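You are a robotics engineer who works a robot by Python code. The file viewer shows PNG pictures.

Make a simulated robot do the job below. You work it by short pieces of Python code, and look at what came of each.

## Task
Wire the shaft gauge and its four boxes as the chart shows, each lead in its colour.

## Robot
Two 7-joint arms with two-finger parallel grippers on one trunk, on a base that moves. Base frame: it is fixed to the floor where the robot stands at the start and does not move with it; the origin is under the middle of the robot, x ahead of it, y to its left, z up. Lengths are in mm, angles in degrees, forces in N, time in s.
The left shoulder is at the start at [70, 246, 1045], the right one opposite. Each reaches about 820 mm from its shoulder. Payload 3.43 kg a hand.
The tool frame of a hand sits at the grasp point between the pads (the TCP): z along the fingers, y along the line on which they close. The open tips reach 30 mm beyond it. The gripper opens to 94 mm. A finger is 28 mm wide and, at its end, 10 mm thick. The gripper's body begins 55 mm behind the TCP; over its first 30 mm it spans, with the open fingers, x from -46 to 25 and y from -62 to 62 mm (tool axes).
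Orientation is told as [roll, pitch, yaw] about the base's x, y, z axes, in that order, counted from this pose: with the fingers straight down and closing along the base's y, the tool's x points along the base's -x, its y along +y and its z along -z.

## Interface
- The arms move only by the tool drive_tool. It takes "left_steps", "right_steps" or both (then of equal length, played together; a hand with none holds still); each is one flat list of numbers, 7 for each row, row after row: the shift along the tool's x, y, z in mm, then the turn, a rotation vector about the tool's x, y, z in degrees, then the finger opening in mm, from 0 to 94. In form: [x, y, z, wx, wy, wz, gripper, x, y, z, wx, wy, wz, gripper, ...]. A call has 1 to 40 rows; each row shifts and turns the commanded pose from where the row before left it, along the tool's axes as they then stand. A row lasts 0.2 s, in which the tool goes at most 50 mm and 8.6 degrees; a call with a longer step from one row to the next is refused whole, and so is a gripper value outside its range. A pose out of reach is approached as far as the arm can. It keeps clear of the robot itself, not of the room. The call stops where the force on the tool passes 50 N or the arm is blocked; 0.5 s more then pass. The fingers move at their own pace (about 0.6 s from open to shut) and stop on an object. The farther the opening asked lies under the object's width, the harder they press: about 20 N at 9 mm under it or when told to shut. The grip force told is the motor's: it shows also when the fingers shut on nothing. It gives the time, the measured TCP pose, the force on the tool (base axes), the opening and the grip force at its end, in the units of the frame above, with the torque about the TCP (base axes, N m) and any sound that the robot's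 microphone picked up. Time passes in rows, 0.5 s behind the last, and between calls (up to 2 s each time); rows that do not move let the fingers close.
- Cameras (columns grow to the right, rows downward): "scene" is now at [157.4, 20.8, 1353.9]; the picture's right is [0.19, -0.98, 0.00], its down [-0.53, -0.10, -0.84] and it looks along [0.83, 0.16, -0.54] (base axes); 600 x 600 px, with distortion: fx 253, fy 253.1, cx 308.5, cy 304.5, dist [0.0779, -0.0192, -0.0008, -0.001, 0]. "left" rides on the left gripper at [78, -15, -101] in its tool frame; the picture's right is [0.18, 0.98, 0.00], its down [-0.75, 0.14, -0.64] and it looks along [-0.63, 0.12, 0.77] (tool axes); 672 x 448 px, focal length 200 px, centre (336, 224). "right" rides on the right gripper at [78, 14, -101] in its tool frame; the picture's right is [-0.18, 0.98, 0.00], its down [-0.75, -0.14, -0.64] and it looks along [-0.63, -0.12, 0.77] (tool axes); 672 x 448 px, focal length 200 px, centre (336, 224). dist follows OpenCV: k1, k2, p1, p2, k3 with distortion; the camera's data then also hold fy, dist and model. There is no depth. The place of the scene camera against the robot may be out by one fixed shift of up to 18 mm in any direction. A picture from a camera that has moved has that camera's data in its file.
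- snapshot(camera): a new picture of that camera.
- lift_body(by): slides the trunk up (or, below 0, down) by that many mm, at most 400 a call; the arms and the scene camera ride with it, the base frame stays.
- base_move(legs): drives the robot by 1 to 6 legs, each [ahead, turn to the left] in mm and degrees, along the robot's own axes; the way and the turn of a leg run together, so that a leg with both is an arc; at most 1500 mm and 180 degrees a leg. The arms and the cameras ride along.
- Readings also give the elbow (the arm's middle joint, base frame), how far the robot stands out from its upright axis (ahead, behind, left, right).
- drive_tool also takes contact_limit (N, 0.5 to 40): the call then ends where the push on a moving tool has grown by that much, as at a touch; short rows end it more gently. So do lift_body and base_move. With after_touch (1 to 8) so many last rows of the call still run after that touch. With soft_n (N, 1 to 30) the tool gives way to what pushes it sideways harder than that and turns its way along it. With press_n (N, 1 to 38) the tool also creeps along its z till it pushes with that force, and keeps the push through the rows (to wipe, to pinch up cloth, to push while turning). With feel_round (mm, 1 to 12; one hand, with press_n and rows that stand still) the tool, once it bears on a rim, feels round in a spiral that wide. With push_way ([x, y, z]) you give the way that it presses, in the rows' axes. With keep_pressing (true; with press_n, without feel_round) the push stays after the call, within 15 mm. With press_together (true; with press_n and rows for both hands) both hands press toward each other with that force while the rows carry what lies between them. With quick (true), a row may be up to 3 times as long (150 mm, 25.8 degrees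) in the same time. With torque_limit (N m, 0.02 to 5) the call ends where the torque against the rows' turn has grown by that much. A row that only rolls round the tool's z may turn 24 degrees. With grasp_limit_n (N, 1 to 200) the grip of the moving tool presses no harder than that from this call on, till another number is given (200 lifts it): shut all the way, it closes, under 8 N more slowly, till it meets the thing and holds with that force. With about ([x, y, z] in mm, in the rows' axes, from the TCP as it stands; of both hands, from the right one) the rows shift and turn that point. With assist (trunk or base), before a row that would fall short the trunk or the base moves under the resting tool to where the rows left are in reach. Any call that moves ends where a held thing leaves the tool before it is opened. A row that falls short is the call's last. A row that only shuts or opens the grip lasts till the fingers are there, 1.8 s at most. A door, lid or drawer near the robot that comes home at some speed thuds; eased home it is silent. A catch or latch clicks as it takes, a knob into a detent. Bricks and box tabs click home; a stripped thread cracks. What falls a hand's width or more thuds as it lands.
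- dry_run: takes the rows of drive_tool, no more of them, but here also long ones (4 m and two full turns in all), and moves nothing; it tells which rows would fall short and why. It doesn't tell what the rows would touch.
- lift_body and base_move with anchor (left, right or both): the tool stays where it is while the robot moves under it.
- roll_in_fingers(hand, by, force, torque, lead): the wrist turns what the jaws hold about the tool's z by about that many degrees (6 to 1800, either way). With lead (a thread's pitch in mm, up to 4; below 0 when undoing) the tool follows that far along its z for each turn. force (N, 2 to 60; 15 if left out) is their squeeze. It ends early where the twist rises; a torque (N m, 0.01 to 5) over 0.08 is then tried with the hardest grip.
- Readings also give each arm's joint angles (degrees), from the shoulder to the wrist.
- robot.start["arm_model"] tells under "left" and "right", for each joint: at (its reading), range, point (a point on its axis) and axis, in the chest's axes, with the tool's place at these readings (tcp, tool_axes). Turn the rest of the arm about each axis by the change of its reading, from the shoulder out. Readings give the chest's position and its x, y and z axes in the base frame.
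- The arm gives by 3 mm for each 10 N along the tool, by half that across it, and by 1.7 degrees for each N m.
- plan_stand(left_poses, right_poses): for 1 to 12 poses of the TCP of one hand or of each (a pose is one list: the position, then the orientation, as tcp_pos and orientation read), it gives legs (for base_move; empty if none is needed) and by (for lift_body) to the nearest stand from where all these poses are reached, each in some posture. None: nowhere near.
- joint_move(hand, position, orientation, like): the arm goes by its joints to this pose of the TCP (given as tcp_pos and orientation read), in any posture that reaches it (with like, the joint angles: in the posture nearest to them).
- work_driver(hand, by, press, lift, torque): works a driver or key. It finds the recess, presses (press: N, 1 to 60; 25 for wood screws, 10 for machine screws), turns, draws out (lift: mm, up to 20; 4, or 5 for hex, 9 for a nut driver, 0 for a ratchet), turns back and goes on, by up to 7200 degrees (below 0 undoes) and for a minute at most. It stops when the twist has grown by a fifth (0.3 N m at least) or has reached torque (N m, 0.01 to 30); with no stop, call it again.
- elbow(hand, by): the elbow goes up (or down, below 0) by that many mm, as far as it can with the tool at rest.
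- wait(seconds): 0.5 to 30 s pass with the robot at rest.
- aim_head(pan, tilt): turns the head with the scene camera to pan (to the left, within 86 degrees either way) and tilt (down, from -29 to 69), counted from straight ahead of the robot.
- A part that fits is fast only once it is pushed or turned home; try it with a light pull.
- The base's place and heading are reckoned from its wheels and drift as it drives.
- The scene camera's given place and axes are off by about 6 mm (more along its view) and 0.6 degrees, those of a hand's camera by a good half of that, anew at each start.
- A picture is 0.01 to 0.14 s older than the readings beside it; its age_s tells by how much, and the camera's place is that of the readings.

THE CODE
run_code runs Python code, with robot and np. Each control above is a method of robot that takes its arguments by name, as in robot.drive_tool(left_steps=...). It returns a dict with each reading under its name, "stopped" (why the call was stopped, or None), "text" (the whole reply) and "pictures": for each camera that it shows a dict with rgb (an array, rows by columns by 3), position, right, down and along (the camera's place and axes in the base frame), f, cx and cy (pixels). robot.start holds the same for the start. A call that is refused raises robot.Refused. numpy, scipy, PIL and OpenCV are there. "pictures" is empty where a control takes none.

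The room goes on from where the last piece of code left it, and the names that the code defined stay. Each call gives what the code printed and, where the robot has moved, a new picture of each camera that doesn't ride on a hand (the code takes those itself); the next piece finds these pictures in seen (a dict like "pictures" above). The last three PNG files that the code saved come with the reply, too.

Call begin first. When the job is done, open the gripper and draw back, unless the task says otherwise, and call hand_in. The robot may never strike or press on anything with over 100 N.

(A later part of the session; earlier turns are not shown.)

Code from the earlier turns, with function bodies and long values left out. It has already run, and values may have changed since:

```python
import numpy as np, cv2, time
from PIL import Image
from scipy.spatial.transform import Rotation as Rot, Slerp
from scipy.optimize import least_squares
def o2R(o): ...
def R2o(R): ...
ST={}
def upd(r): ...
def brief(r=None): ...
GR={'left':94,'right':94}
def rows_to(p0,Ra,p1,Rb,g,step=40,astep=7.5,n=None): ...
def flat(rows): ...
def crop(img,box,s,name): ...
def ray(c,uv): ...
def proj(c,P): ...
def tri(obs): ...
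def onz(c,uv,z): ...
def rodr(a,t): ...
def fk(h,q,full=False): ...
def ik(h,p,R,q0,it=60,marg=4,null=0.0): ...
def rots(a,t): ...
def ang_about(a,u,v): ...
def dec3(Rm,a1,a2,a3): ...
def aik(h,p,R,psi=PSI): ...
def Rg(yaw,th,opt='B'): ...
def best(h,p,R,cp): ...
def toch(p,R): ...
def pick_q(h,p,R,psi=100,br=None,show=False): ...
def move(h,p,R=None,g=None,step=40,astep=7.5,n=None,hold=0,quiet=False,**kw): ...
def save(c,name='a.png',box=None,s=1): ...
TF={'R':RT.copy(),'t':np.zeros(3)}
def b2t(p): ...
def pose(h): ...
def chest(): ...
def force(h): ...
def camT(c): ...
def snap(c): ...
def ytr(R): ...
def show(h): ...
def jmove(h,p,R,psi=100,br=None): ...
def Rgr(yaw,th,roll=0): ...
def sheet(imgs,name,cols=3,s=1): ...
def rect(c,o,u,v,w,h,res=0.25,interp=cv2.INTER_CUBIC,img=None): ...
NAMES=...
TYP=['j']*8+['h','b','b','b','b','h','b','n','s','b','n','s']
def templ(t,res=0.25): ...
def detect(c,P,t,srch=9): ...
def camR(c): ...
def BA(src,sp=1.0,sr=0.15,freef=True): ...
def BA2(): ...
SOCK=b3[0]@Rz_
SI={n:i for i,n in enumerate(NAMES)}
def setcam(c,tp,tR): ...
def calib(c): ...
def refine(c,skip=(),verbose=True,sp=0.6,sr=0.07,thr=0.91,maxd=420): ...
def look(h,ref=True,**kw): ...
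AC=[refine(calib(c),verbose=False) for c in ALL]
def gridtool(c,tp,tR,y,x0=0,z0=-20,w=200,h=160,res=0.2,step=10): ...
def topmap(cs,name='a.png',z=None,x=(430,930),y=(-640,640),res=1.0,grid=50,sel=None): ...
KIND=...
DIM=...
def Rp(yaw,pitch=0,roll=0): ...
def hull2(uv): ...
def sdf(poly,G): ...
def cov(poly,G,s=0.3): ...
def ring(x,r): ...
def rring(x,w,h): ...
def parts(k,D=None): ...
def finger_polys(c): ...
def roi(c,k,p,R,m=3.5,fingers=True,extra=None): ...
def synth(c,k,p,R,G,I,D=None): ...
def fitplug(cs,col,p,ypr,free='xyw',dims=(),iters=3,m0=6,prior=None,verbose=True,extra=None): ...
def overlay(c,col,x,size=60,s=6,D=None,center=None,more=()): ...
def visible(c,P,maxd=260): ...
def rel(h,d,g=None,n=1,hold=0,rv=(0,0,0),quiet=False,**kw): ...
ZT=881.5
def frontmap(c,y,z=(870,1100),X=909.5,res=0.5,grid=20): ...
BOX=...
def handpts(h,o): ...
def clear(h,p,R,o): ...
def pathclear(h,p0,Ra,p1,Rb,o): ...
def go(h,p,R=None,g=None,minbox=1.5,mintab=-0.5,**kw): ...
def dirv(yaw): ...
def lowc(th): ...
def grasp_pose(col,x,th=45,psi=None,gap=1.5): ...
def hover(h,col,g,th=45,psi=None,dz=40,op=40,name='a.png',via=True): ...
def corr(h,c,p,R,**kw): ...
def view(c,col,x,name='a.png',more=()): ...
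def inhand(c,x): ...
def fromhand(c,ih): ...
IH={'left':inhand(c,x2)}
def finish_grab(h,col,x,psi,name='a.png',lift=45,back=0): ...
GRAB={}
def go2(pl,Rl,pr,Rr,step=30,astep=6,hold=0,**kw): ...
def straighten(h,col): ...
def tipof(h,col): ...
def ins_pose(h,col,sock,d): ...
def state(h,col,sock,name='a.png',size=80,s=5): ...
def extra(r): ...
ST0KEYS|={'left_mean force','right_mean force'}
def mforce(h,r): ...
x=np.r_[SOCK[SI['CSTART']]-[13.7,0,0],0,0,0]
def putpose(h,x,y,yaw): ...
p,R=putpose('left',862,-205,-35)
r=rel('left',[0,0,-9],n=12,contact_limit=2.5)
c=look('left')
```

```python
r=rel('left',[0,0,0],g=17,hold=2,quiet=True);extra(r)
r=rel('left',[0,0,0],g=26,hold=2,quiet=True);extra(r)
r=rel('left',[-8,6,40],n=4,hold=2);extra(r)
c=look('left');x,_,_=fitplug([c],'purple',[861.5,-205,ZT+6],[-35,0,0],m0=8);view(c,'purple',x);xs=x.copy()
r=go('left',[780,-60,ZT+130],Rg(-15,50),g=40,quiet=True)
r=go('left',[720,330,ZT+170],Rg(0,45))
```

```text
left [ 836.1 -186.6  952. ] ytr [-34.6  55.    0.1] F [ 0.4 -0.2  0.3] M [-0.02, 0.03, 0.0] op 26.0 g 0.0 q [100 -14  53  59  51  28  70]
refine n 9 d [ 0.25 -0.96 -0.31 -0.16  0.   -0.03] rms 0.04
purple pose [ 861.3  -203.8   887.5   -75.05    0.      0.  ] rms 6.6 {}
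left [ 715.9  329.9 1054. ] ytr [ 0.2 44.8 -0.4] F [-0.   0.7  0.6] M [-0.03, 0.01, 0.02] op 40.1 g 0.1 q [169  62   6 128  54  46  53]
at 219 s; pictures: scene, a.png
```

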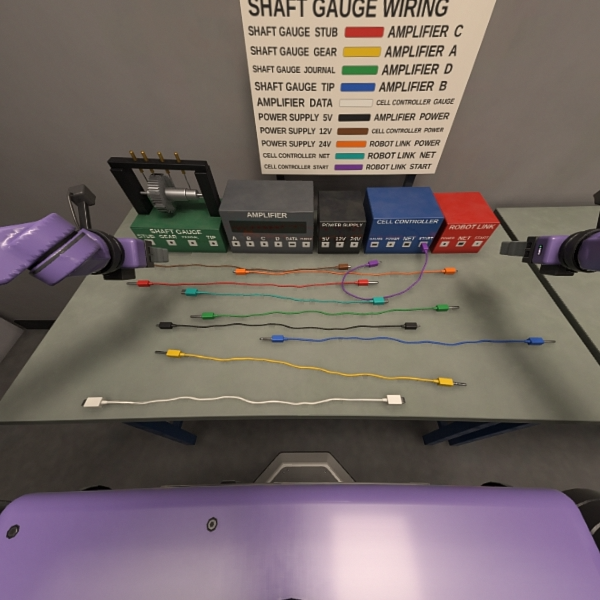

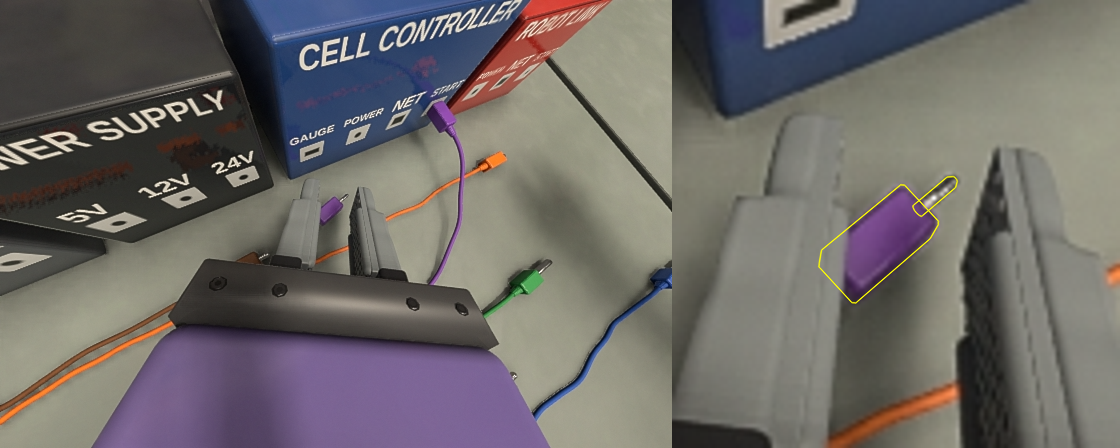

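```python
r=upd(robot.elbow(hand='left',by=-90));show('left');print(ST['left_elbow'])
x,c=hover('right','purple',[861.3,-203.8,-75],th=52,psi=-70,dz=25,op=30)
x2,_,_=fitplug([c],'purple',x[:3],x[3:],free='xywpr')
```

```text
left [ 716.3  329.3 1054.6] ytr [ 0.1 44.7 -0.4] F [ 0.1  0.3 -0.8] M [-0.02, -0.04, -0.01] op 40.1 g 0.1 q [151  80  30 128  44  64  37]
[250.1, 560.8, 1214.5]
right [ 859.2 -185.3  934.6] ytr [-69.9  52.    0.1] F [-0.2  0.  -0.6] M [0.02, 0.06, 0.05] op 30.1 g 0.0 q [ 90   4  63  51  23 116  81]
refine n 3 d [-0.45 -0.32  0.65 -0.02 -0.01 -0.03] rms 0.03
purple pose [ 860.6  -203.94  887.5   -73.78    0.      0.  ] rms 4.9 {}
purple pose [ 860.67 -203.95  887.5   -73.9    -1.04    1.94] rms 4.8 {}
at 224 s; pictures: scene, a.png
```

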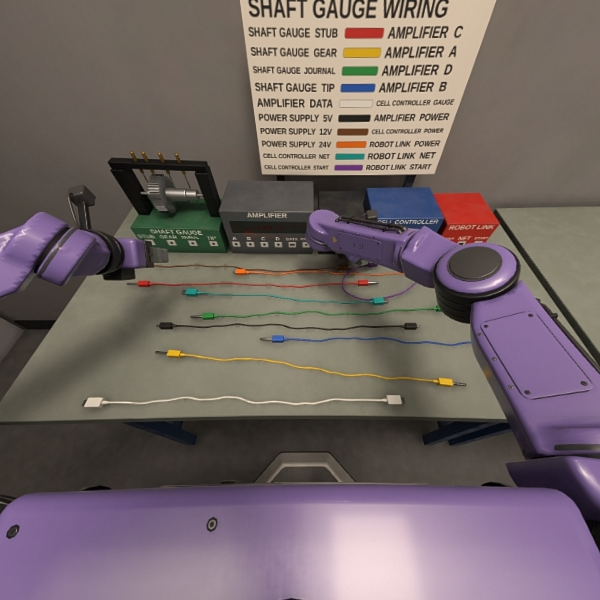

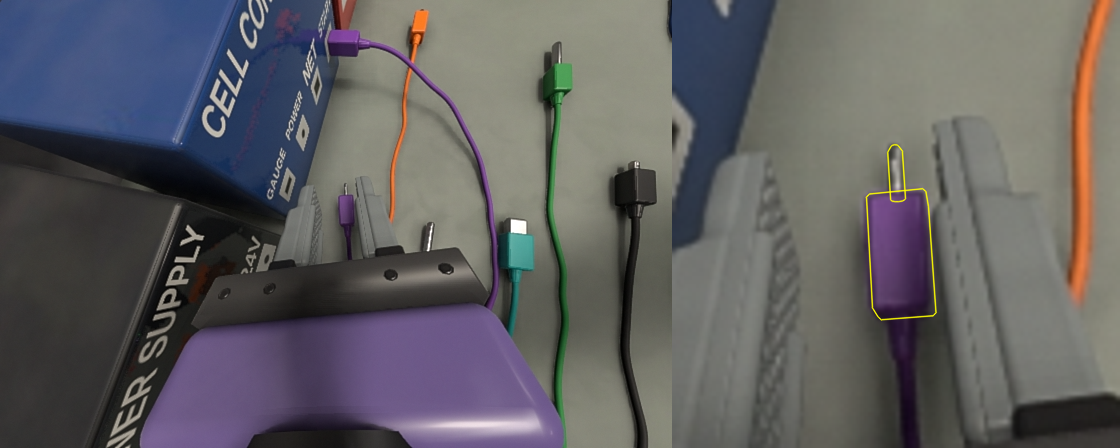

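```python
def finish_grab(h,col,x,name='a.png',lift=45,back=0):
    r=rel(h,[0,0,0],g=0,hold=1,grasp_limit_n=6,quiet=True)
    r=rel(h,[0,0,0],g=0,hold=3,grasp_limit_n=200)
    c=look(h,verbose=False);yw=ytr(c['tR'])[0];x2,_,_=fitplug([c],col,[x[0],x[1],ZT+DIM[KIND[col]]['H']/2],[yw,0,0],m0=4)
    IH[h]=inhand(c,x2);straighten(h,col);print('tcp',c['tp'],ytr(c['tR']),'n',c['nob']);GRAB[h]=c
    im1=overlay(c,col,fromhand(c,IH[h]),80,5)
    r=rel(h,np.array([back,0,lift])-dirv(yw)*8,n=4,hold=2)
    c2=look(h,verbose=False);x3=fromhand(c2,IH[h])
    Image.fromarray(np.hstack([c2['rgb'][:400],im1,overlay(c2,col,x3,80,5)])).save(name)
def grab(h,col,x,c,th=45,psi=None,op=None,gap=1.5,narrow=None,**kw):
    p,R=grasp_pose(col,x,th,psi,gap);cb,_=clear(h,p,R,op or GR[h]);assert cb>2,cb
    r=corr(h,c,p+[0,0,15],R,n=2,g=op,hold=1,quiet=True)
    c=look(h,verbose=False);e=p+[0,0,15]-c['tp'];print('err',e)
    if abs(e[0])>0.8 or abs(e[1])>0.8: r=rel(h,[e[0],e[1],0],quiet=True)
    if narrow:
        r=rel(h,[0,0,e[2]-9],n=6,contact_limit=3,quiet=True)
        r=rel(h,[0,0,0],g=narrow,hold=2,quiet=True,grasp_limit_n=6)
        r=rel(h,[0,0,-11],n=13,contact_limit=2.5,quiet=True)
    else: r=rel(h,[0,0,e[2]-20],n=20,contact_limit=2.5,quiet=True)
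    z=pose(h)[0][2];print('touch at %.1f above expected'%(z-p[2]))
    if z-p[2]>3.0 or not r['stopped']:
        save(look(h),'a.png',s=2);print('NOT GRABBED');return False
    r=rel(h,[0,0,1.2],quiet=True)
    finish_grab(h,col,x,**kw);return True
grab('right','purple',x,c,th=52,psi=-72,op=26,back=-8)
```

```text
err [ 0.44  1.08 -0.09]
!! stopped: stopped in row 19 (right hand): the force on the tool changed by as much as was asked; the commanded pose now lies on the row's line, as far along as the tool got
touch at -0.6 above expected
right [ 854.8 -188.   909.8] ytr [-72.1  51.9   0.1] F [ 0.3 -0.7 -0.3] M [-0.05, -0.01, 0.0] op 13.2 g 19.8 q [ 87   2  63  46  23 115  83]
purple pose [ 860.46 -204.18  887.5   -71.55    0.      0.  ] rms 6.3 {}
tip in hand [ 9.75  0.1  50.82] tilt 51.988190587553795
tcp [ 854.88 -185.97  911.12] [-72.01  51.99   0.01] n 3
right [ 844.  -177.2  956.7] ytr [-72.1  51.9   0.1] F [-0.5  0.1  0.1] M [0.01, -0.02, -0.01] op 13.2 g 19.8 q [ 94   5  62  55  24 121  81]
at 234 s; pictures: scene, a.png
```

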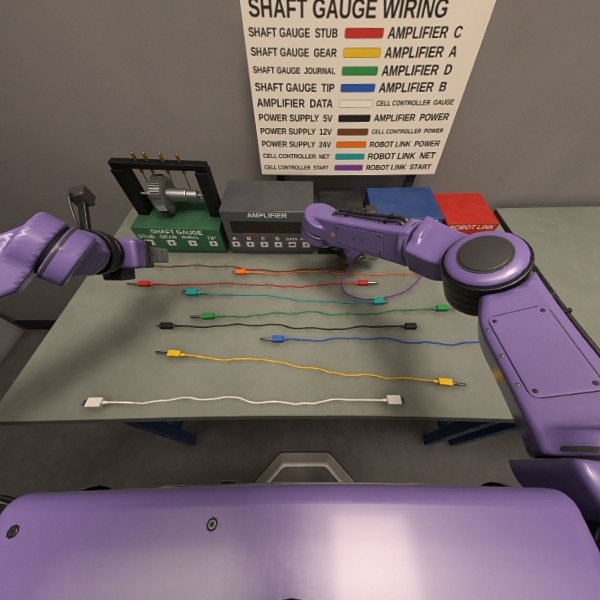

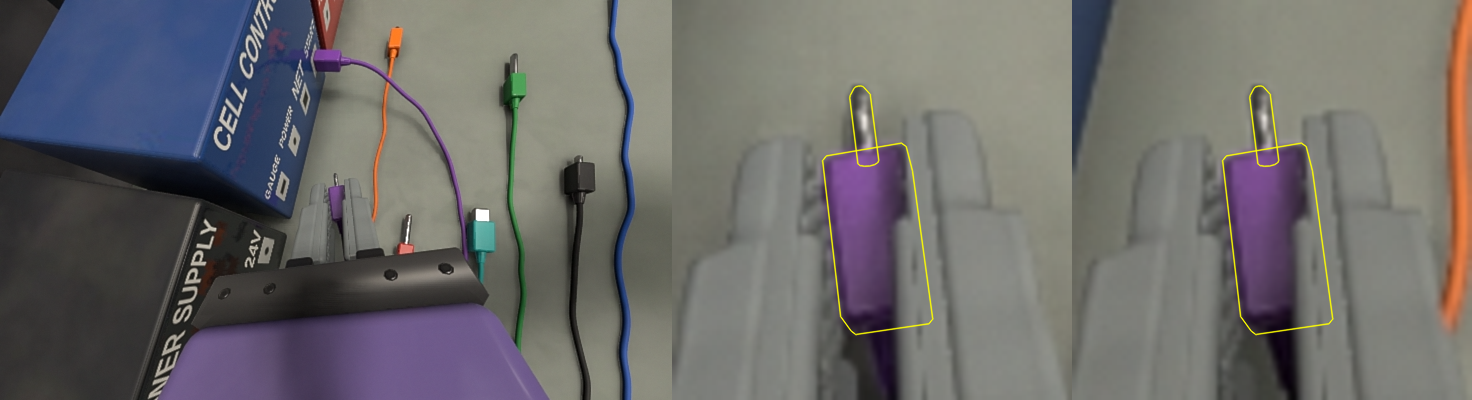

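```python
def align(h,col,sock,d=5,tol=0.35,name='a.png',it=3):
    for i in range(it):
        c,e,x=state(h,col,sock,name)
        p,R=ins_pose(h,col,sock,d);ang=np.degrees(Rot.from_matrix(R@c['tR'].T).magnitude())
        if np.abs(e[1:]).max()<tol and abs(e[0]+d)<1.5 and ang<0.7: return c,e
        if i==it-1: break
        if ang>0.4: corr(h,c,p,R,n=2,hold=2,quiet=True)
        else: rel(h,[-d-e[0],-e[1],-e[2]],n=2,hold=2,quiet=True)
    return c,e
p,R=ins_pose('right','purple','RSTART',40)
r=go('right',[800,-260,ZT+250],Rg(-35,52),step=25,quiet=True)
save(snap('scene'),'b.png',(200,150,600,400),2)
r=go('right',[790,-560,ZT+230],R,step=25,quiet=True)
save(snap('scene'),'c.png',(200,150,600,400),2)
r=go('right',p+[0,-30,20],R,step=25,quiet=True)
r=go('right',ins_pose('right','purple','RSTART',12)[0],R,step=15,hold=2)
c,e=align('right','purple','RSTART')
```

```text
right [ 849.7 -506.5  943.8] ytr [ 0.2 52.  -0.1] F [-0.2 -0.6 -0.1] M [0.0, -0.03, -0.04] op 13.1 g 20.2 q [103  71  56  80  77  21  14]
tip-socket [-11.94   0.27   0.35] ypr [0.16 0.03 0.04] n 4 F [-0.2 -0.6 -0.1]
tip-socket [-5.46  1.05  0.76] ypr [0.17 0.01 0.08] n 4 F [ 0.5 -1.   0. ]
tip-socket [-5.39 -0.23  0.73] ypr [0.13 0.05 0.03] n 4 F [-0.7 -0.   0.4]
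at 245 s; pictures: scene, b.png, c.png, a.png
```

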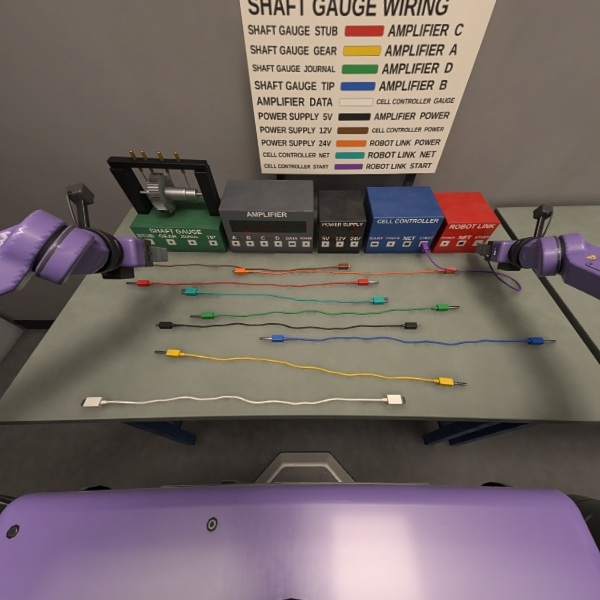

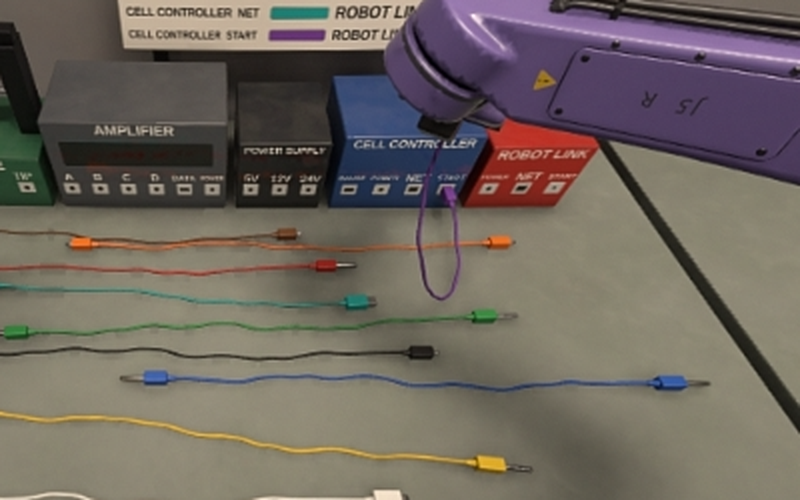

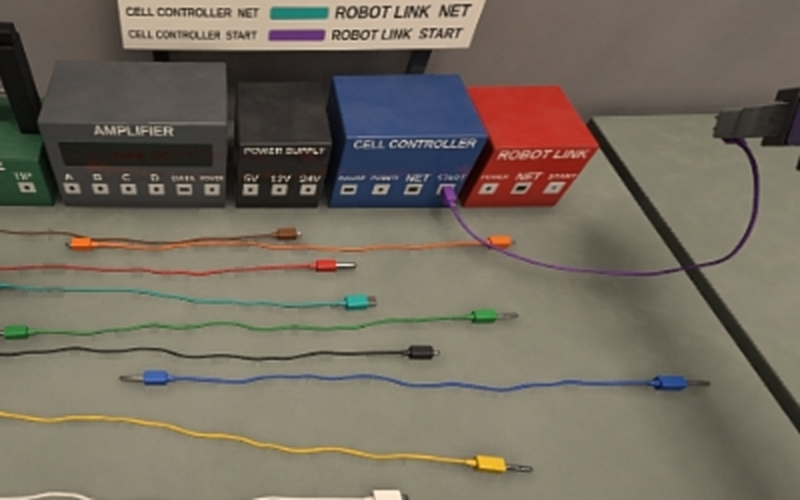

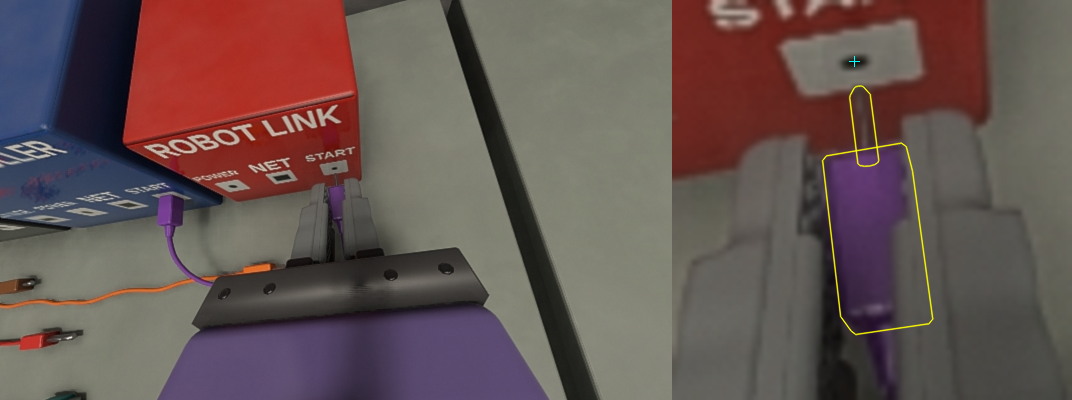

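```python
p,R=ins_pose('right','purple','RSTART',40)
r=go('right',p+[0,0,20],R,quiet=True)
r=go('right',[770,-480,ZT+240],R,step=25,quiet=True)
r=go('right',[700,-290,ZT+260],R,step=25,quiet=True)
r=go('right',[650,-320,ZT+170],R,step=20,quiet=True)
save(snap('scene'),'b.png',(200,150,600,400),2)
r=go('right',[690,-450,ZT+120],R,step=20,quiet=True)
save(snap('scene'),'c.png',(200,150,600,400),2)
r=go('right',[770,-505,ZT+85],R,step=20,quiet=True)
r=go('right',ins_pose('right','purple','RSTART',14)[0],R,step=15,hold=2)
c,e,x=state('right','purple','RSTART')
```

```text
Traceback (most recent call last):
  File "code43", line 6, in <module>
    r=go('right',[650,-320,ZT+170],R,step=20,quiet=True)
  File "code27", line 26, in go
    if 'would fall short' in d['text']: raise RuntimeError(d['text'])
                                        ^^^^^^^^^^^^^^^^^^^^^^^^^^^^^
RuntimeError: right hand would fall short: row 3 (row 3: joint 4 at its end (1 is at the shoulder); short by 12.0 mm and 0.0 degrees; the last pose is in reach with the trunk moved by -100.0 mm; with assist the robot looks for a place from which the rows are in reach)
at 250 s; pictures: scene
```

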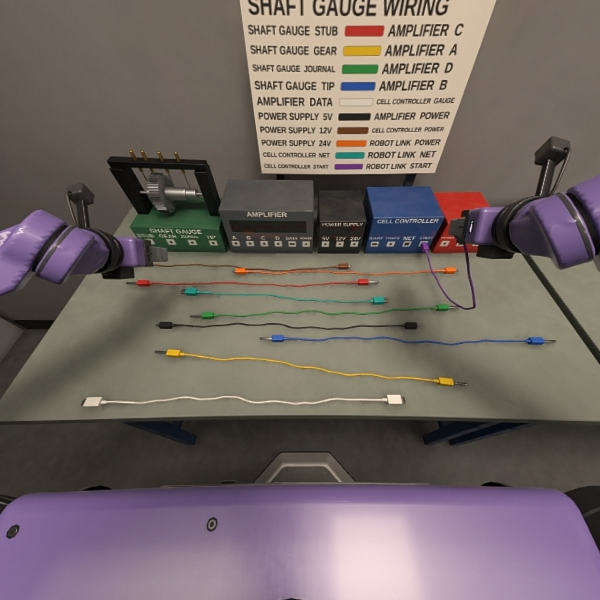

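```python
r=go('right',[700,-300,ZT+150],R,step=20,quiet=True)
save(snap('scene'),'b.png',(200,150,600,400),2)
r=go('right',[700,-440,ZT+120],R,step=20,quiet=True)
save(snap('scene'),'c.png',(200,150,600,400),2)
r=go('right',[770,-505,ZT+85],R,step=20,quiet=True)
r=go('right',ins_pose('right','purple','RSTART',14)[0],R,step=15,hold=2)
c,e,x=state('right','purple','RSTART')
```

```text
right [ 848.1 -503.6  943.8] ytr [-0.  51.7 -0.1] F [ 0.2  0.1 -0.7] M [0.03, 0.02, 0.0] op 13.1 g 20.5 q [109  69  47  80  80  18  16]
tip-socket [-13.68   1.48  -1.22] ypr [ 0.05 -0.32  0.04] n 4 F [ 0.2  0.1 -0.7]
at 258 s; pictures: scene, b.png, c.png, a.png
```

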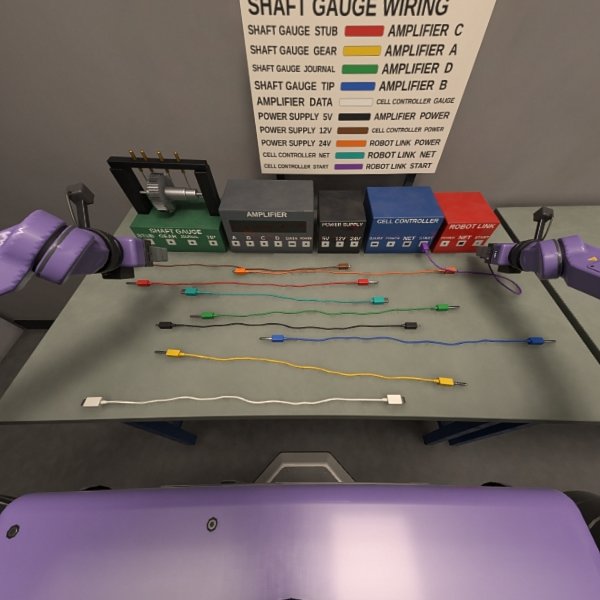

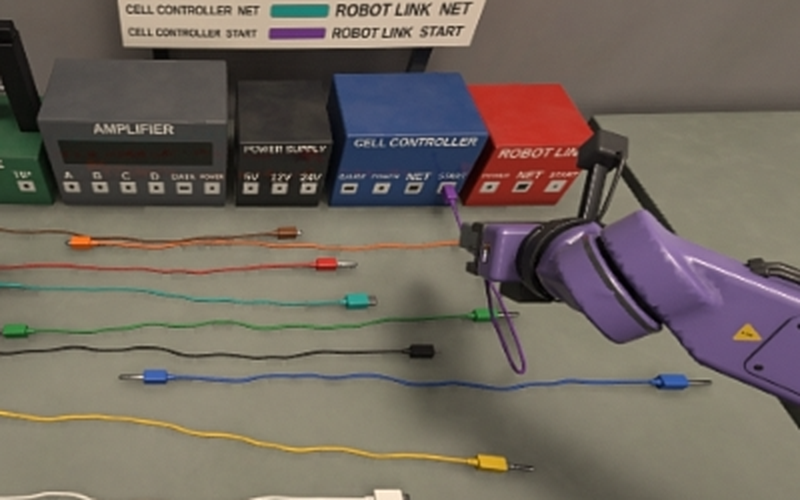

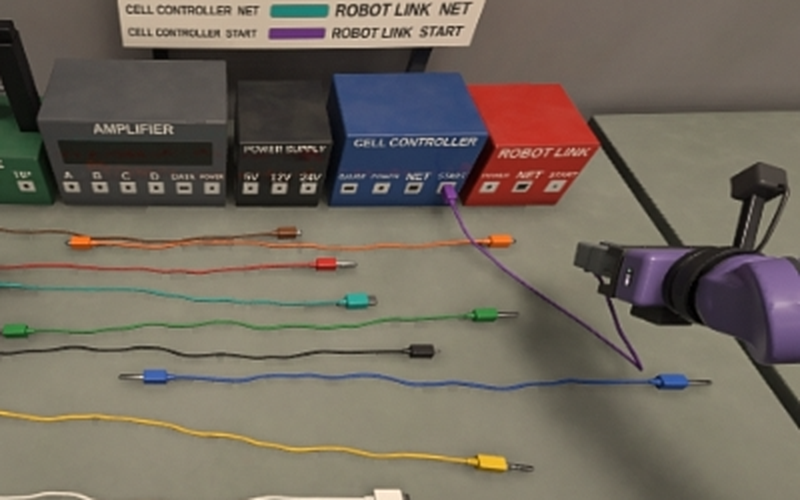

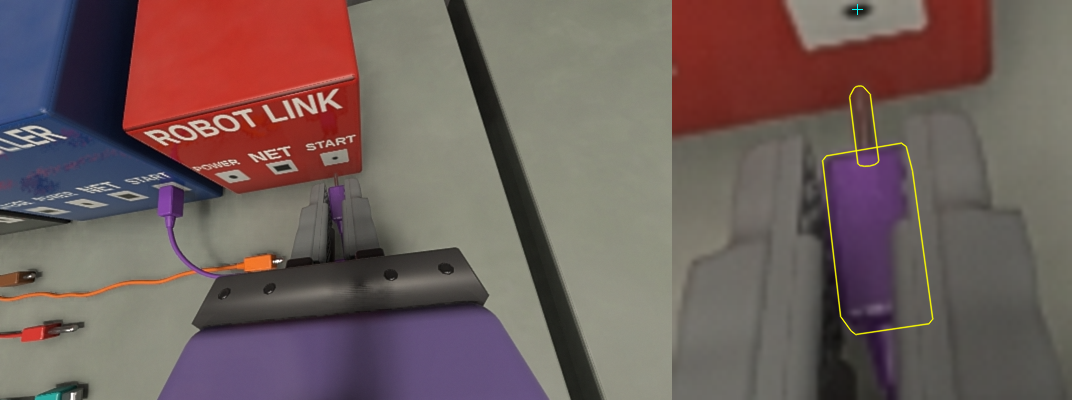

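```python
def enter(h,col,sock,name='a.png'):
    for d in(8,3.5):
        c,e,x=state(h,col,sock,None)
        p,R=ins_pose(h,col,sock,d);ang=np.degrees(Rot.from_matrix(R@c['tR'].T).magnitude())
        if e[0]>-d-1: continue
        if ang>0.6 and d>5: corr(h,c,p,R,n=3,hold=2,quiet=True)
        else: rel(h,[-d-e[0],-e[1],-e[2]],n=3,hold=2,quiet=True)
    c,e,x=state(h,col,sock,name)
    r=rel(h,[3.5-e[0],-e[1],-e[2]],n=10,contact_limit=5,quiet=True);extra(r)
    c,e,x=state(h,col,sock,name)
    return e
def push(h,col,sock,fmax=16,name='b.png',step=2.5):
    pl=DIM[KIND[col]]['pl'];heard=[];prev=None
    for i in range(30):
        r=rel(h,[step,0,0],n=3,hold=2,contact_limit=14,quiet=True);F=mforce(h,r)
        if 'heard' in r: heard.append(r['heard'])
        dep=(pose(h)[0]+pose(h)[1]@tipof(h,col)-SOCK[SI[sock]])[0]
        print('  depth %.1f F'%dep,F,r.get('heard',''),r['stopped'] or '')
        if r['stopped'] or F[0]<-fmax or np.hypot(F[1],F[2])>9 or dep>pl+4: break
    c,e,x=state(h,col,sock,name);print('heard',heard,'short of flush by %.1f'%(pl-e[0]))
    return heard,e,F
def release(h,col,sock,F,name='c.png',op=None):
    k=KIND[col]
    r=rel(h,[F[0]/2.3-1.0,0,0],n=3,hold=2,quiet=True);extra(r);F=mforce(h,r);print('unloaded',F)
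    if F[0]<0.5: r=rel(h,[(F[0]-1.5)/2.5,0,0],n=2,hold=2,quiet=True);extra(r);F=mforce(h,r);print('light pull',F)
    c,e,x=state(h,col,sock,None)
    r=rel(h,[0,0,0],g=op or DIM[k]['W']+9,hold=2,quiet=True);extra(r)
    r=rel(h,[-8,0,16],n=3,quiet=True,contact_limit=8);extra(r)
    r=rel(h,[-22,0,35],n=3,hold=1,quiet=True);extra(r)
    c=look(h,verbose=False);x=np.r_[SOCK[SI[sock]]-[DIM[k]['L']/2,0,0],0,0,0];x2,_,_=fitplug([c],col,x[:3],x[3:],free='xyw',m0=3,iters=1,verbose=False);print('seat gap %.1f'%(x[0]-x2[0]),x2[1]-x[1],x2[3]);view(c,col,x,name)
e=enter('right','purple','RSTART')
if e[0]>1.5:
    heard,e,F=push('right','purple','RSTART')
    if heard: release('right','purple','RSTART',F)
```

```text
tip-socket [-13.69   1.48  -1.21] ypr [ 0.04 -0.32  0.03] n 4 F [ 0.2  0.1 -0.7]
tip-socket [-9.1   0.02 -0.29] ypr [ 0.04 -0.28  0.06] n 4 F [ 0.1 -0.  -0.2]
tip-socket [-3.34  0.28 -0.72] ypr [ 0.09 -0.29  0.06] n 4 F [-0.8  0.5 -0.4]
tip-socket [2.12 0.02 0.22] ypr [ 0.06 -0.47  0.11] n 3 F [-0.7  0.5 -1. ]
  depth 3.3 F [-3.47  0.78 -1.61]  
  depth 6.7 F [-3.2   0.11 -0.16]  
  depth 8.0 F [-6.17  0.64 -0.2 ]  
  depth 9.3 F [-8.72  0.68 -0.77]  
!! heard snap
  depth 12.7 F [-8.24  0.69 -0.53] snap 
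  depth 14.3 F [-10.14   1.33  -0.07]  
  depth 14.3 F [-13.2    2.12  -2.09]  
  depth 14.3 F [-20.57   3.29  -2.29]  
tip-socket [13.46 -0.03  0.06] ypr [ 0.05 -1.27  0.26] n 2 F [-21.2   3.4  -3.1]
heard ['snap'] short of flush by -0.2
unloaded [-0.99 -0.17 -0.75]
light pull [ 3.13 -0.63  0.78]
tip-socket [13.55  0.07 -0.04] ypr [ 0.03 -0.08  0.13] n 3 F [ 4.  -0.8  0.6]
seat gap 0.3 -0.1421651047510295 0.7539334766396197
at 278 s; pictures: scene, a.png, b.png, c.png
```

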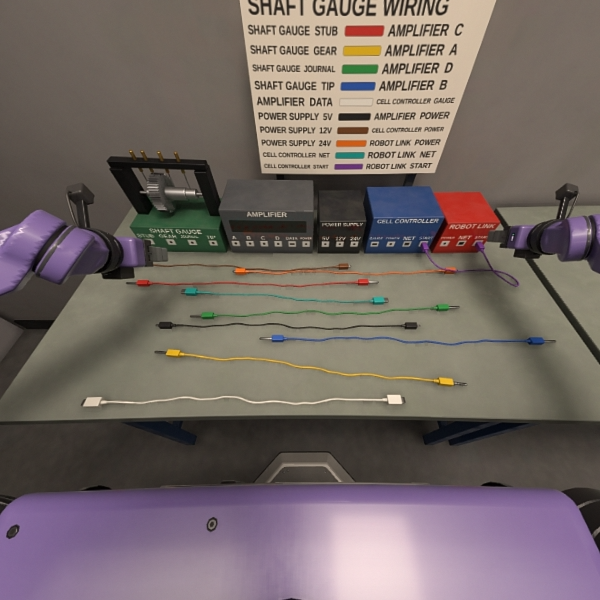

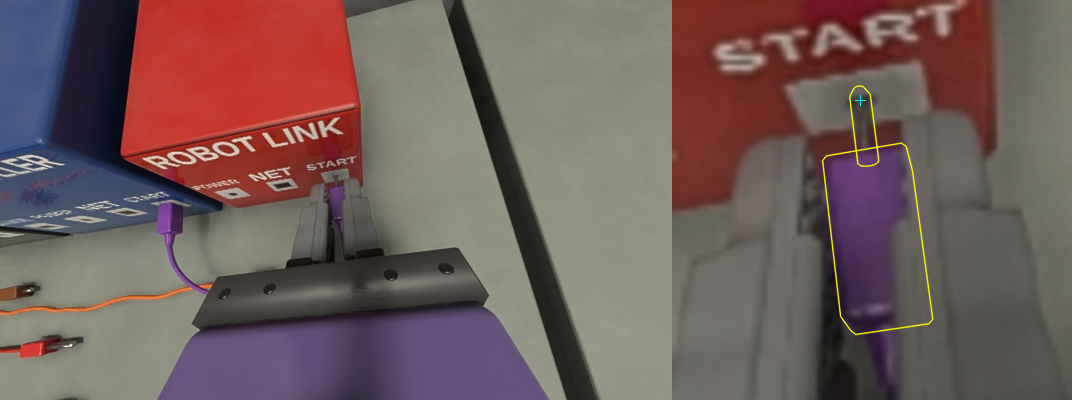

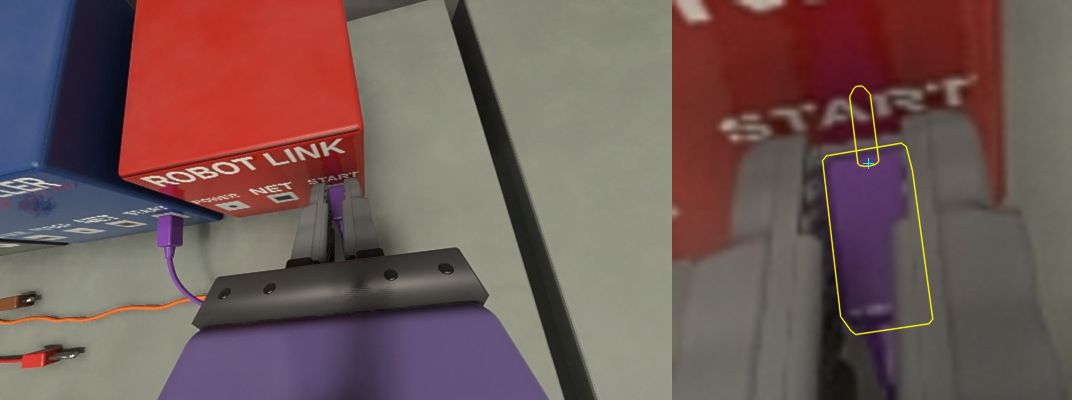

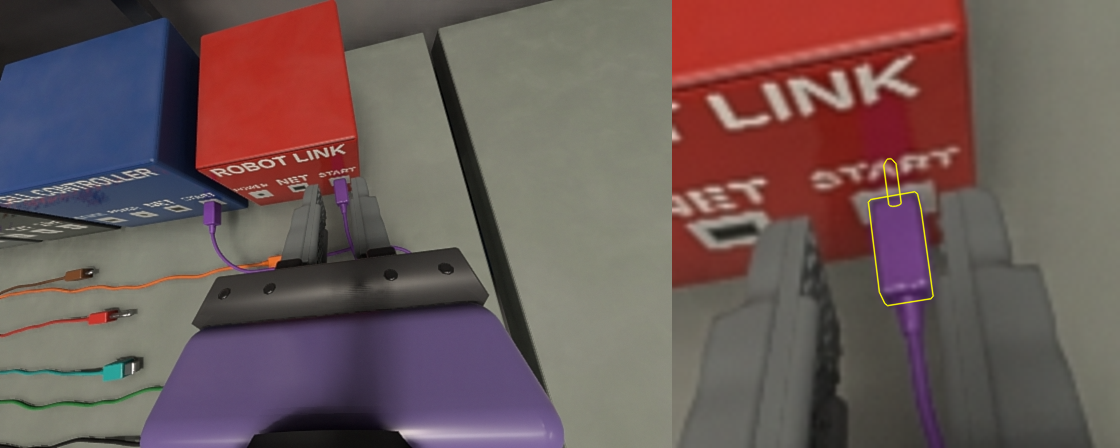

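```python
def gray(im): return im.astype(np.float32).min(2)
def inview(c,P,w,h,fing=True):
    Q=P+np.array([[0,w/2,h/2],[0,-w/2,h/2],[0,w/2,-h/2],[0,-w/2,-h/2],[0,0,0]])
    if ((Q-c['position'])@c['along']).min()<30: return False
    uv=proj(c,Q)
    if uv.min()<2 or uv[:,0].max()>669 or uv[:,1].max()>300: return False
    return not(fing and any(sdf(f,uv).min()<2 for f in finger_polys(c)))
LM=[]
cand=[(SOCK[i,1],941.5,34,17) for i in range(20)]
cand+=[(y,958.5,40,18) for y in(410,361,312)]+[(y,1019,40,19) for y in(135,100,68)]+[(y,989,38,16) for y in(-66,-103,-140)]+[(y,998,40,18) for y in(-216,-258,-300,-342)]+[(y,978.5,40,19) for y in(-420,-458,-497)]
def nz(a): a=a-a.mean();return a/np.sqrt((a*a).mean())
for y,z,w,hh in cand:
    P=np.array([909.3,y,z]);cs=[c for c in AC if c.get('nob',0)>3 and inview(c,P,w+6,hh+6)]
    def q(c): d=P-c['position'];r=np.linalg.norm(d);return r/(d[0]/r)
    cs=sorted(cs,key=q)[:7]
    Xs=np.arange(906.5,912.1,0.5);sc=[]
    for X in Xs:
        T=np.array([nz(gray(rect(c,[X,y,z],[0,-1,0],[0,0,-1],w,hh,0.5))) for c in cs]);sc.append(T.mean(0).var())
    i=int(np.clip(np.argmax(sc),1,len(Xs)-2));X=Xs[i]+0.25*(sc[i-1]-sc[i+1])/(sc[i-1]-2*sc[i]+sc[i+1])
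    T=np.mean([nz(gray(rect(c,[X,y,z],[0,-1,0],[0,0,-1],w,hh,1/3))) for c in cs[:5]],0).astype(np.float32)
    LM.append(dict(P=np.array([X,y,z]),w=w,h=hh,T=T));print('%.0f %.1f %.2f n%d'%(y,X,max(sc),len(cs)),end=' | ')
def detlm(c,l,srch=4):
    P=l['P'];res=1/3
    if not inview(c,P,l['w'],l['h']): return None
    d=P-c['position']
    if d[0]/np.linalg.norm(d)<0.22: return None
    w,hh=l['w']+2*srch,l['h']+2*srch;im=gray(rect(c,P,[0,-1,0],[0,0,-1],w,hh,res))
    m=cv2.matchTemplate(im,l['T'],cv2.TM_CCOEFF_NORMED);j,i=np.unravel_index(m.argmax(),m.shape)
    if not(0<i<m.shape[1]-1 and 0<j<m.shape[0]-1): return None
    di=.5*(m[j,i-1]-m[j,i+1])/(m[j,i-1]-2*m[j,i]+m[j,i+1]);dj=.5*(m[j-1,i]-m[j+1,i])/(m[j-1,i]-2*m[j,i]+m[j+1,i])
    return proj(c,P+[0,-((i+di)*res-srch),-((j+dj)*res-srch)])[0],float(m.max())
FULL={'CSTART':'purple','RSTART':'purple'}
def refine(c,skip=(),verbose=True,sp=0.6,sr=0.07,thr=0.91,maxd=380,srch=4):
    ob=[]
    for si in range(20):
        if si in skip or NAMES[si] in FULL or np.linalg.norm(SOCK[si]-c['position'])>maxd: continue
        d=detect(c,SOCK[si],TYP[si],srch)
        if d and d[1]>thr: ob.append((*SOCK[si],*d[0]))
    for l in LM:
        if np.linalg.norm(l['P']-c['position'])>maxd: continue
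        d=detlm(c,l,srch)
        if d and d[1]>0.82: ob.append((*l['P'],*d[0]))
    c['nob']=len(ob)
    if not ob:
        if verbose: print('refine: no landmarks')
        return c
    ob=np.array(ob);tp,tR=c['tp'].copy(),c['tR'].copy();cc={'name':c['name']}
    def f(x):
        setcam(cc,tp+x[:3],Rot.from_rotvec(np.radians(x[3:])).as_matrix()@tR)
        return np.r_[((proj(cc,ob[:,:3])-ob[:,3:])/0.08).ravel(),x[:3]/sp,x[3:]/sr]
    s=least_squares(f,np.zeros(6),loss='soft_l1',f_scale=1.5,x_scale=[1,1,1,.1,.1,.1]);x=s.x
    c['rms']=np.sqrt(np.mean(s.fun[:-6]**2))*.08;c['dx']=x
    if verbose or c['rms']>0.25: print('refine n',len(ob),'d',x,'rms %.2f'%c['rms'])
    return setcam(c,tp+x[:3],Rot.from_rotvec(np.radians(x[3:])).as_matrix()@tR)
print()
c=look('right');c=look('left')
```

```text
451 907.9 0.96 n7 | 391 907.9 0.94 n7 | 331 907.9 0.92 n7 | 271 907.9 0.98 n7 | 206 907.9 0.99 n7 | 164 907.9 0.98 n7 | 122 907.8 0.98 n7 | 81 907.8 0.98 n7 | 39 907.8 0.96 n7 | -3 907.8 0.92 n7 | -60 907.9 0.98 n7 | -104 907.9 0.97 n7 | -147 907.8 0.98 n7 | -207 907.7 0.96 n7 | -255 907.9 0.94 n7 | -302 907.8 0.97 n7 | -350 907.8 0.95 n7 | -412 907.8 0.95 n7 | -459 907.8 0.98 n7 | -505 907.7 0.96 n7 | 410 907.9 0.95 n7 | 361 907.9 0.97 n7 | 312 907.9 0.98 n7 | 135 907.9 0.96 n7 | 100 907.7 0.96 n7 | 68 907.6 0.97 n7 | -66 907.8 0.97 n7 | -103 907.8 0.97 n7 | -140 907.8 0.98 n7 | -216 907.8 0.97 n7 | -258 907.7 0.98 n7 | -300 907.8 0.97 n7 | -342 907.8 0.98 n7 | -420 907.7 0.97 n7 | -458 907.7 0.98 n7 | -497 907.7 0.98 n7 | 
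refine n 11 d [ 0.43  0.58 -0.43 -0.06 -0.03 -0.02] rms 0.04
refine n 18 d [ 0.31 -0.2   0.18 -0.02 -0.07  0.07] rms 0.04
at 278 s; pictures: none, as the robot has not moved
```

```python
BOX=[(907.6 if b[0]<910 else b[0],)+b[1:] for b in BOX]
r=go('right',[780,-400,ZT+130],Rg(-20,50),g=36,quiet=True)
x,c=hover('right','teal',[724.2,-197,-92.7],th=48,dz=25,op=36)
x2,D,_=fitplug([c],'teal',x[:3],x[3:],free='xyw',dims=('L','W','pl','pw'),m0=3,iters=2)
```

```text
right [ 725.4 -179.8  934.4] ytr [-92.5  48.3   0.1] F [-0.6 -1.  -0.3] M [0.03, 0.01, 0.02] op 36.1 g 0.1 q [101  12  56  78  37 134 104]
refine n 10 d [ 0.41  0.15  0.73 -0.06 -0.01  0.03] rms 0.05
teal pose [ 722.5  -197.68  887.5   -85.76    0.      0.  ] rms 5.3 {}
teal pose [ 722.55 -197.75  887.5   -86.09    0.      0.  ] rms 4.5 {'L': np.float64(26.7), 'W': np.float64(16.4), 'pl': np.float64(13.1), 'pw': np.float64(11.0)}
at 283 s; pictures: scene, a.png
```

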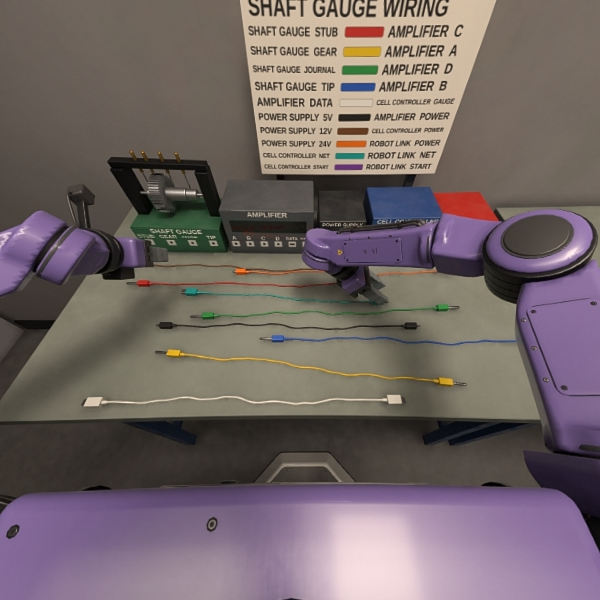

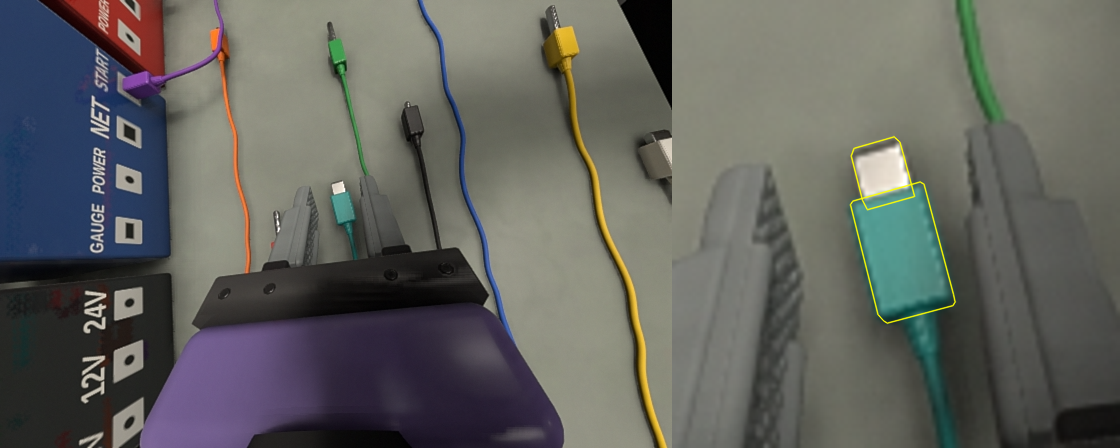

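```python
DIM['n'].update(L=27.3,W=17.0)
ok=grab('right','teal',x,c,th=48,op=27,gap=2.5)
```

```text
err [-1.01  0.98 -1.56]
!! stopped: stopped in row 19 (right hand): the force on the tool changed by as much as was asked; the commanded pose now lies on the row's line, as far along as the tool got
touch at 0.3 above expected
right [ 720.7 -178.1  909.8] ytr [-86.1  47.9   0.1] F [-0.4  0.6  0.6] M [0.0, 0.02, -0.02] op 17.1 g 19.9 q [ 99  13  57  82  34 130 106]
teal pose [ 722.86 -197.2   887.5   -86.02    0.      0.  ] rms 4.6 {}
tip in hand [13.21 -0.15 50.12] tilt 47.938239817872706
tcp [ 721.43 -177.84  911.27] [-86.08  47.94   0.04] n 8
right [ 719.2 -170.4  955.5] ytr [-86.   47.8  -0.1] F [0.6 0.4 0.2] M [-0.04, 0.0, -0.02] op 17.1 g 20.2 q [105  13  57  85  36 133 102]
at 293 s; pictures: scene, a.png
```

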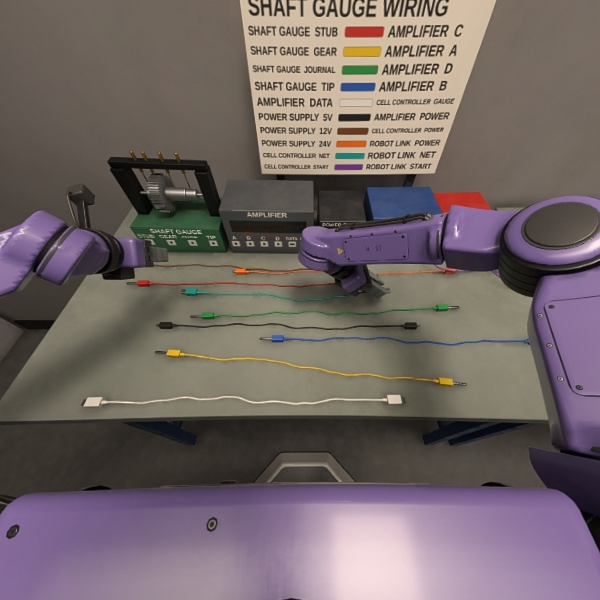

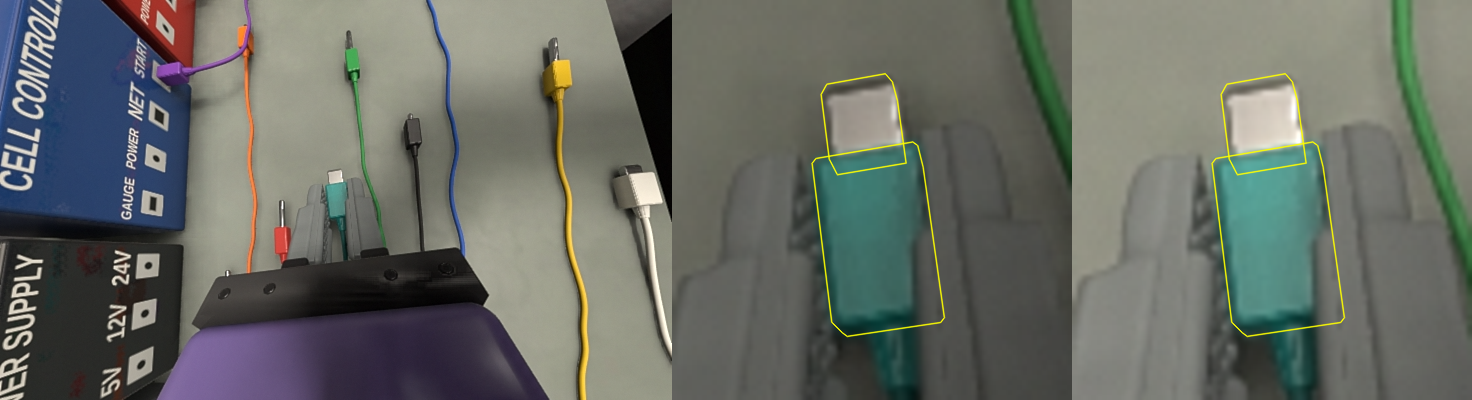

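```python
r=go('right',[730,-230,ZT+95],Rg(-86,48),step=20,quiet=True)
r=go('right',[735,-530,ZT+95],Rg(-75,48),step=20,quiet=True)
p,R=ins_pose('right','teal','RNET',14)
r=go('right',[790,-470,ZT+110],R,step=20,astep=5,quiet=True)
r=go('right',p+[-15,0,20],R,step=15,quiet=True)
r=go('right',p,R,step=15,hold=2)
c,e,x=state('right','teal','RNET')
```

```text
right [ 845.5 -460.2  941.8] ytr [-0.  47.8  0.1] F [-0.   0.5  0.4] M [0.0, -0.04, -0.02] op 17.0 g 20.1 q [113  66  44  86  67  25  30]
tip-socket [-15.17  -0.26  -1.92] ypr [-0.14 -0.16 -0.16] n 13 F [-0.   0.5  0.4]
at 304 s; pictures: scene, a.png
```

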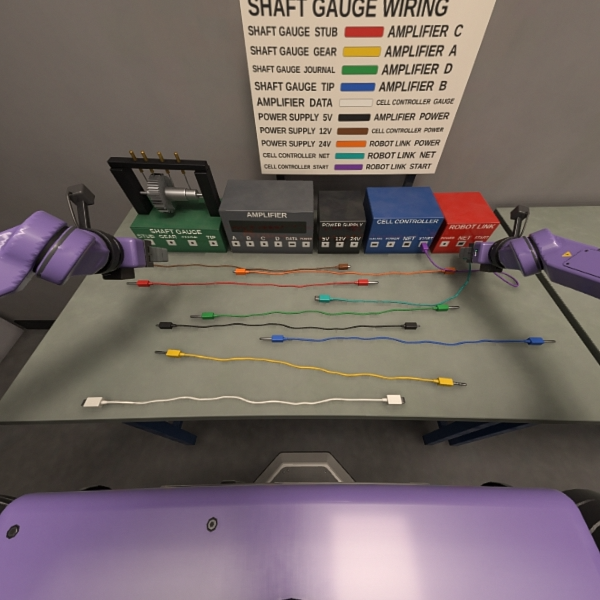

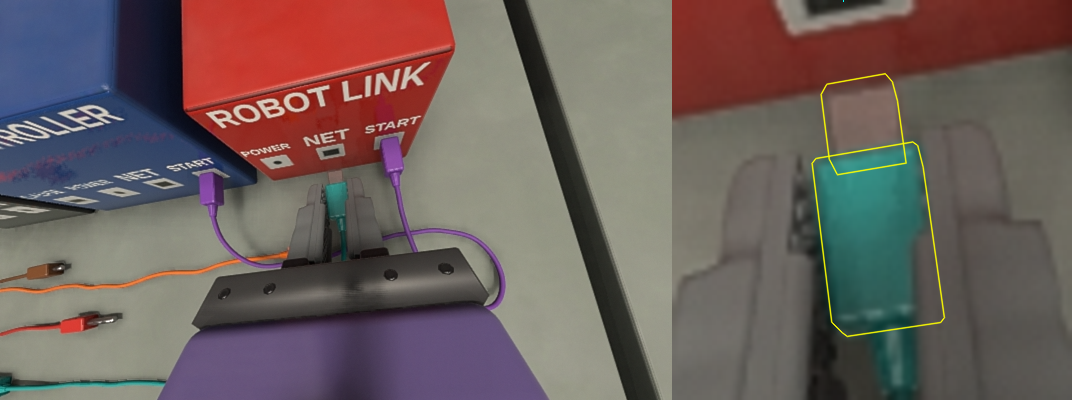

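```python
def plug_in(h,col,sock,**kw):
    e=enter(h,col,sock)
    if e[0]<1.5: print('NOT ENTERED');return False
    heard,e,F=push(h,col,sock,**kw)
    if heard and DIM[KIND[col]]['pl']-e[0]<1.5:
        FULL[sock]=col;release(h,col,sock,F);return True
    print('NOT HOME');return False
ok=plug_in('right','teal','RNET')
```

```text
tip-socket [-15.17  -0.26  -1.92] ypr [-0.14 -0.17 -0.16] n 13 F [-0.   0.5  0.4]
tip-socket [-8.42 -0.59  0.74] ypr [-0.2  -0.21 -0.19] n 13 F [-0.1  0.7  0.4]
tip-socket [-3.38  0.66  0.43] ypr [-0.19 -0.19 -0.1 ] n 13 F [-0.  -0.9  0. ]
tip-socket [ 1.82 -0.02  0.25] ypr [-0.11 -0.18 -0.16] n 13 F [-1.9  1.9  1.2]
  depth 3.3 F [-3.45  1.6   0.28]  
  depth 5.9 F [-3.58  2.01  1.06]  
  depth 8.0 F [-6.73  2.61 -0.24]  
  depth 8.0 F [-9.7   2.19 -0.59]  
!! heard snap
  depth 11.9 F [-9.67  2.1   0.2 ] snap 
  depth 11.9 F [-8.34  1.74 -0.09]  
  depth 12.1 F [-13.71   3.13   0.12]  
  depth 12.2 F [-18.8    3.86  -0.49]  
tip-socket [13.03 -0.04  0.15] ypr [-0.12 -1.07 -0.07] n 8 F [-19.1   4.   -0.1]
heard ['snap'] short of flush by -0.0
unloaded [-2.59  0.68  0.03]
light pull [ 0.99  2.25 -0.52]
tip-socket [13.03  0.    0.21] ypr [-0.08 -0.18 -0.15] n 9 F [ 1.2  2.5 -0.2]
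seat gap 0.6 -0.1560157878532209 0.13413883270395588
at 323 s; pictures: scene, a.png, b.png, c.png
```

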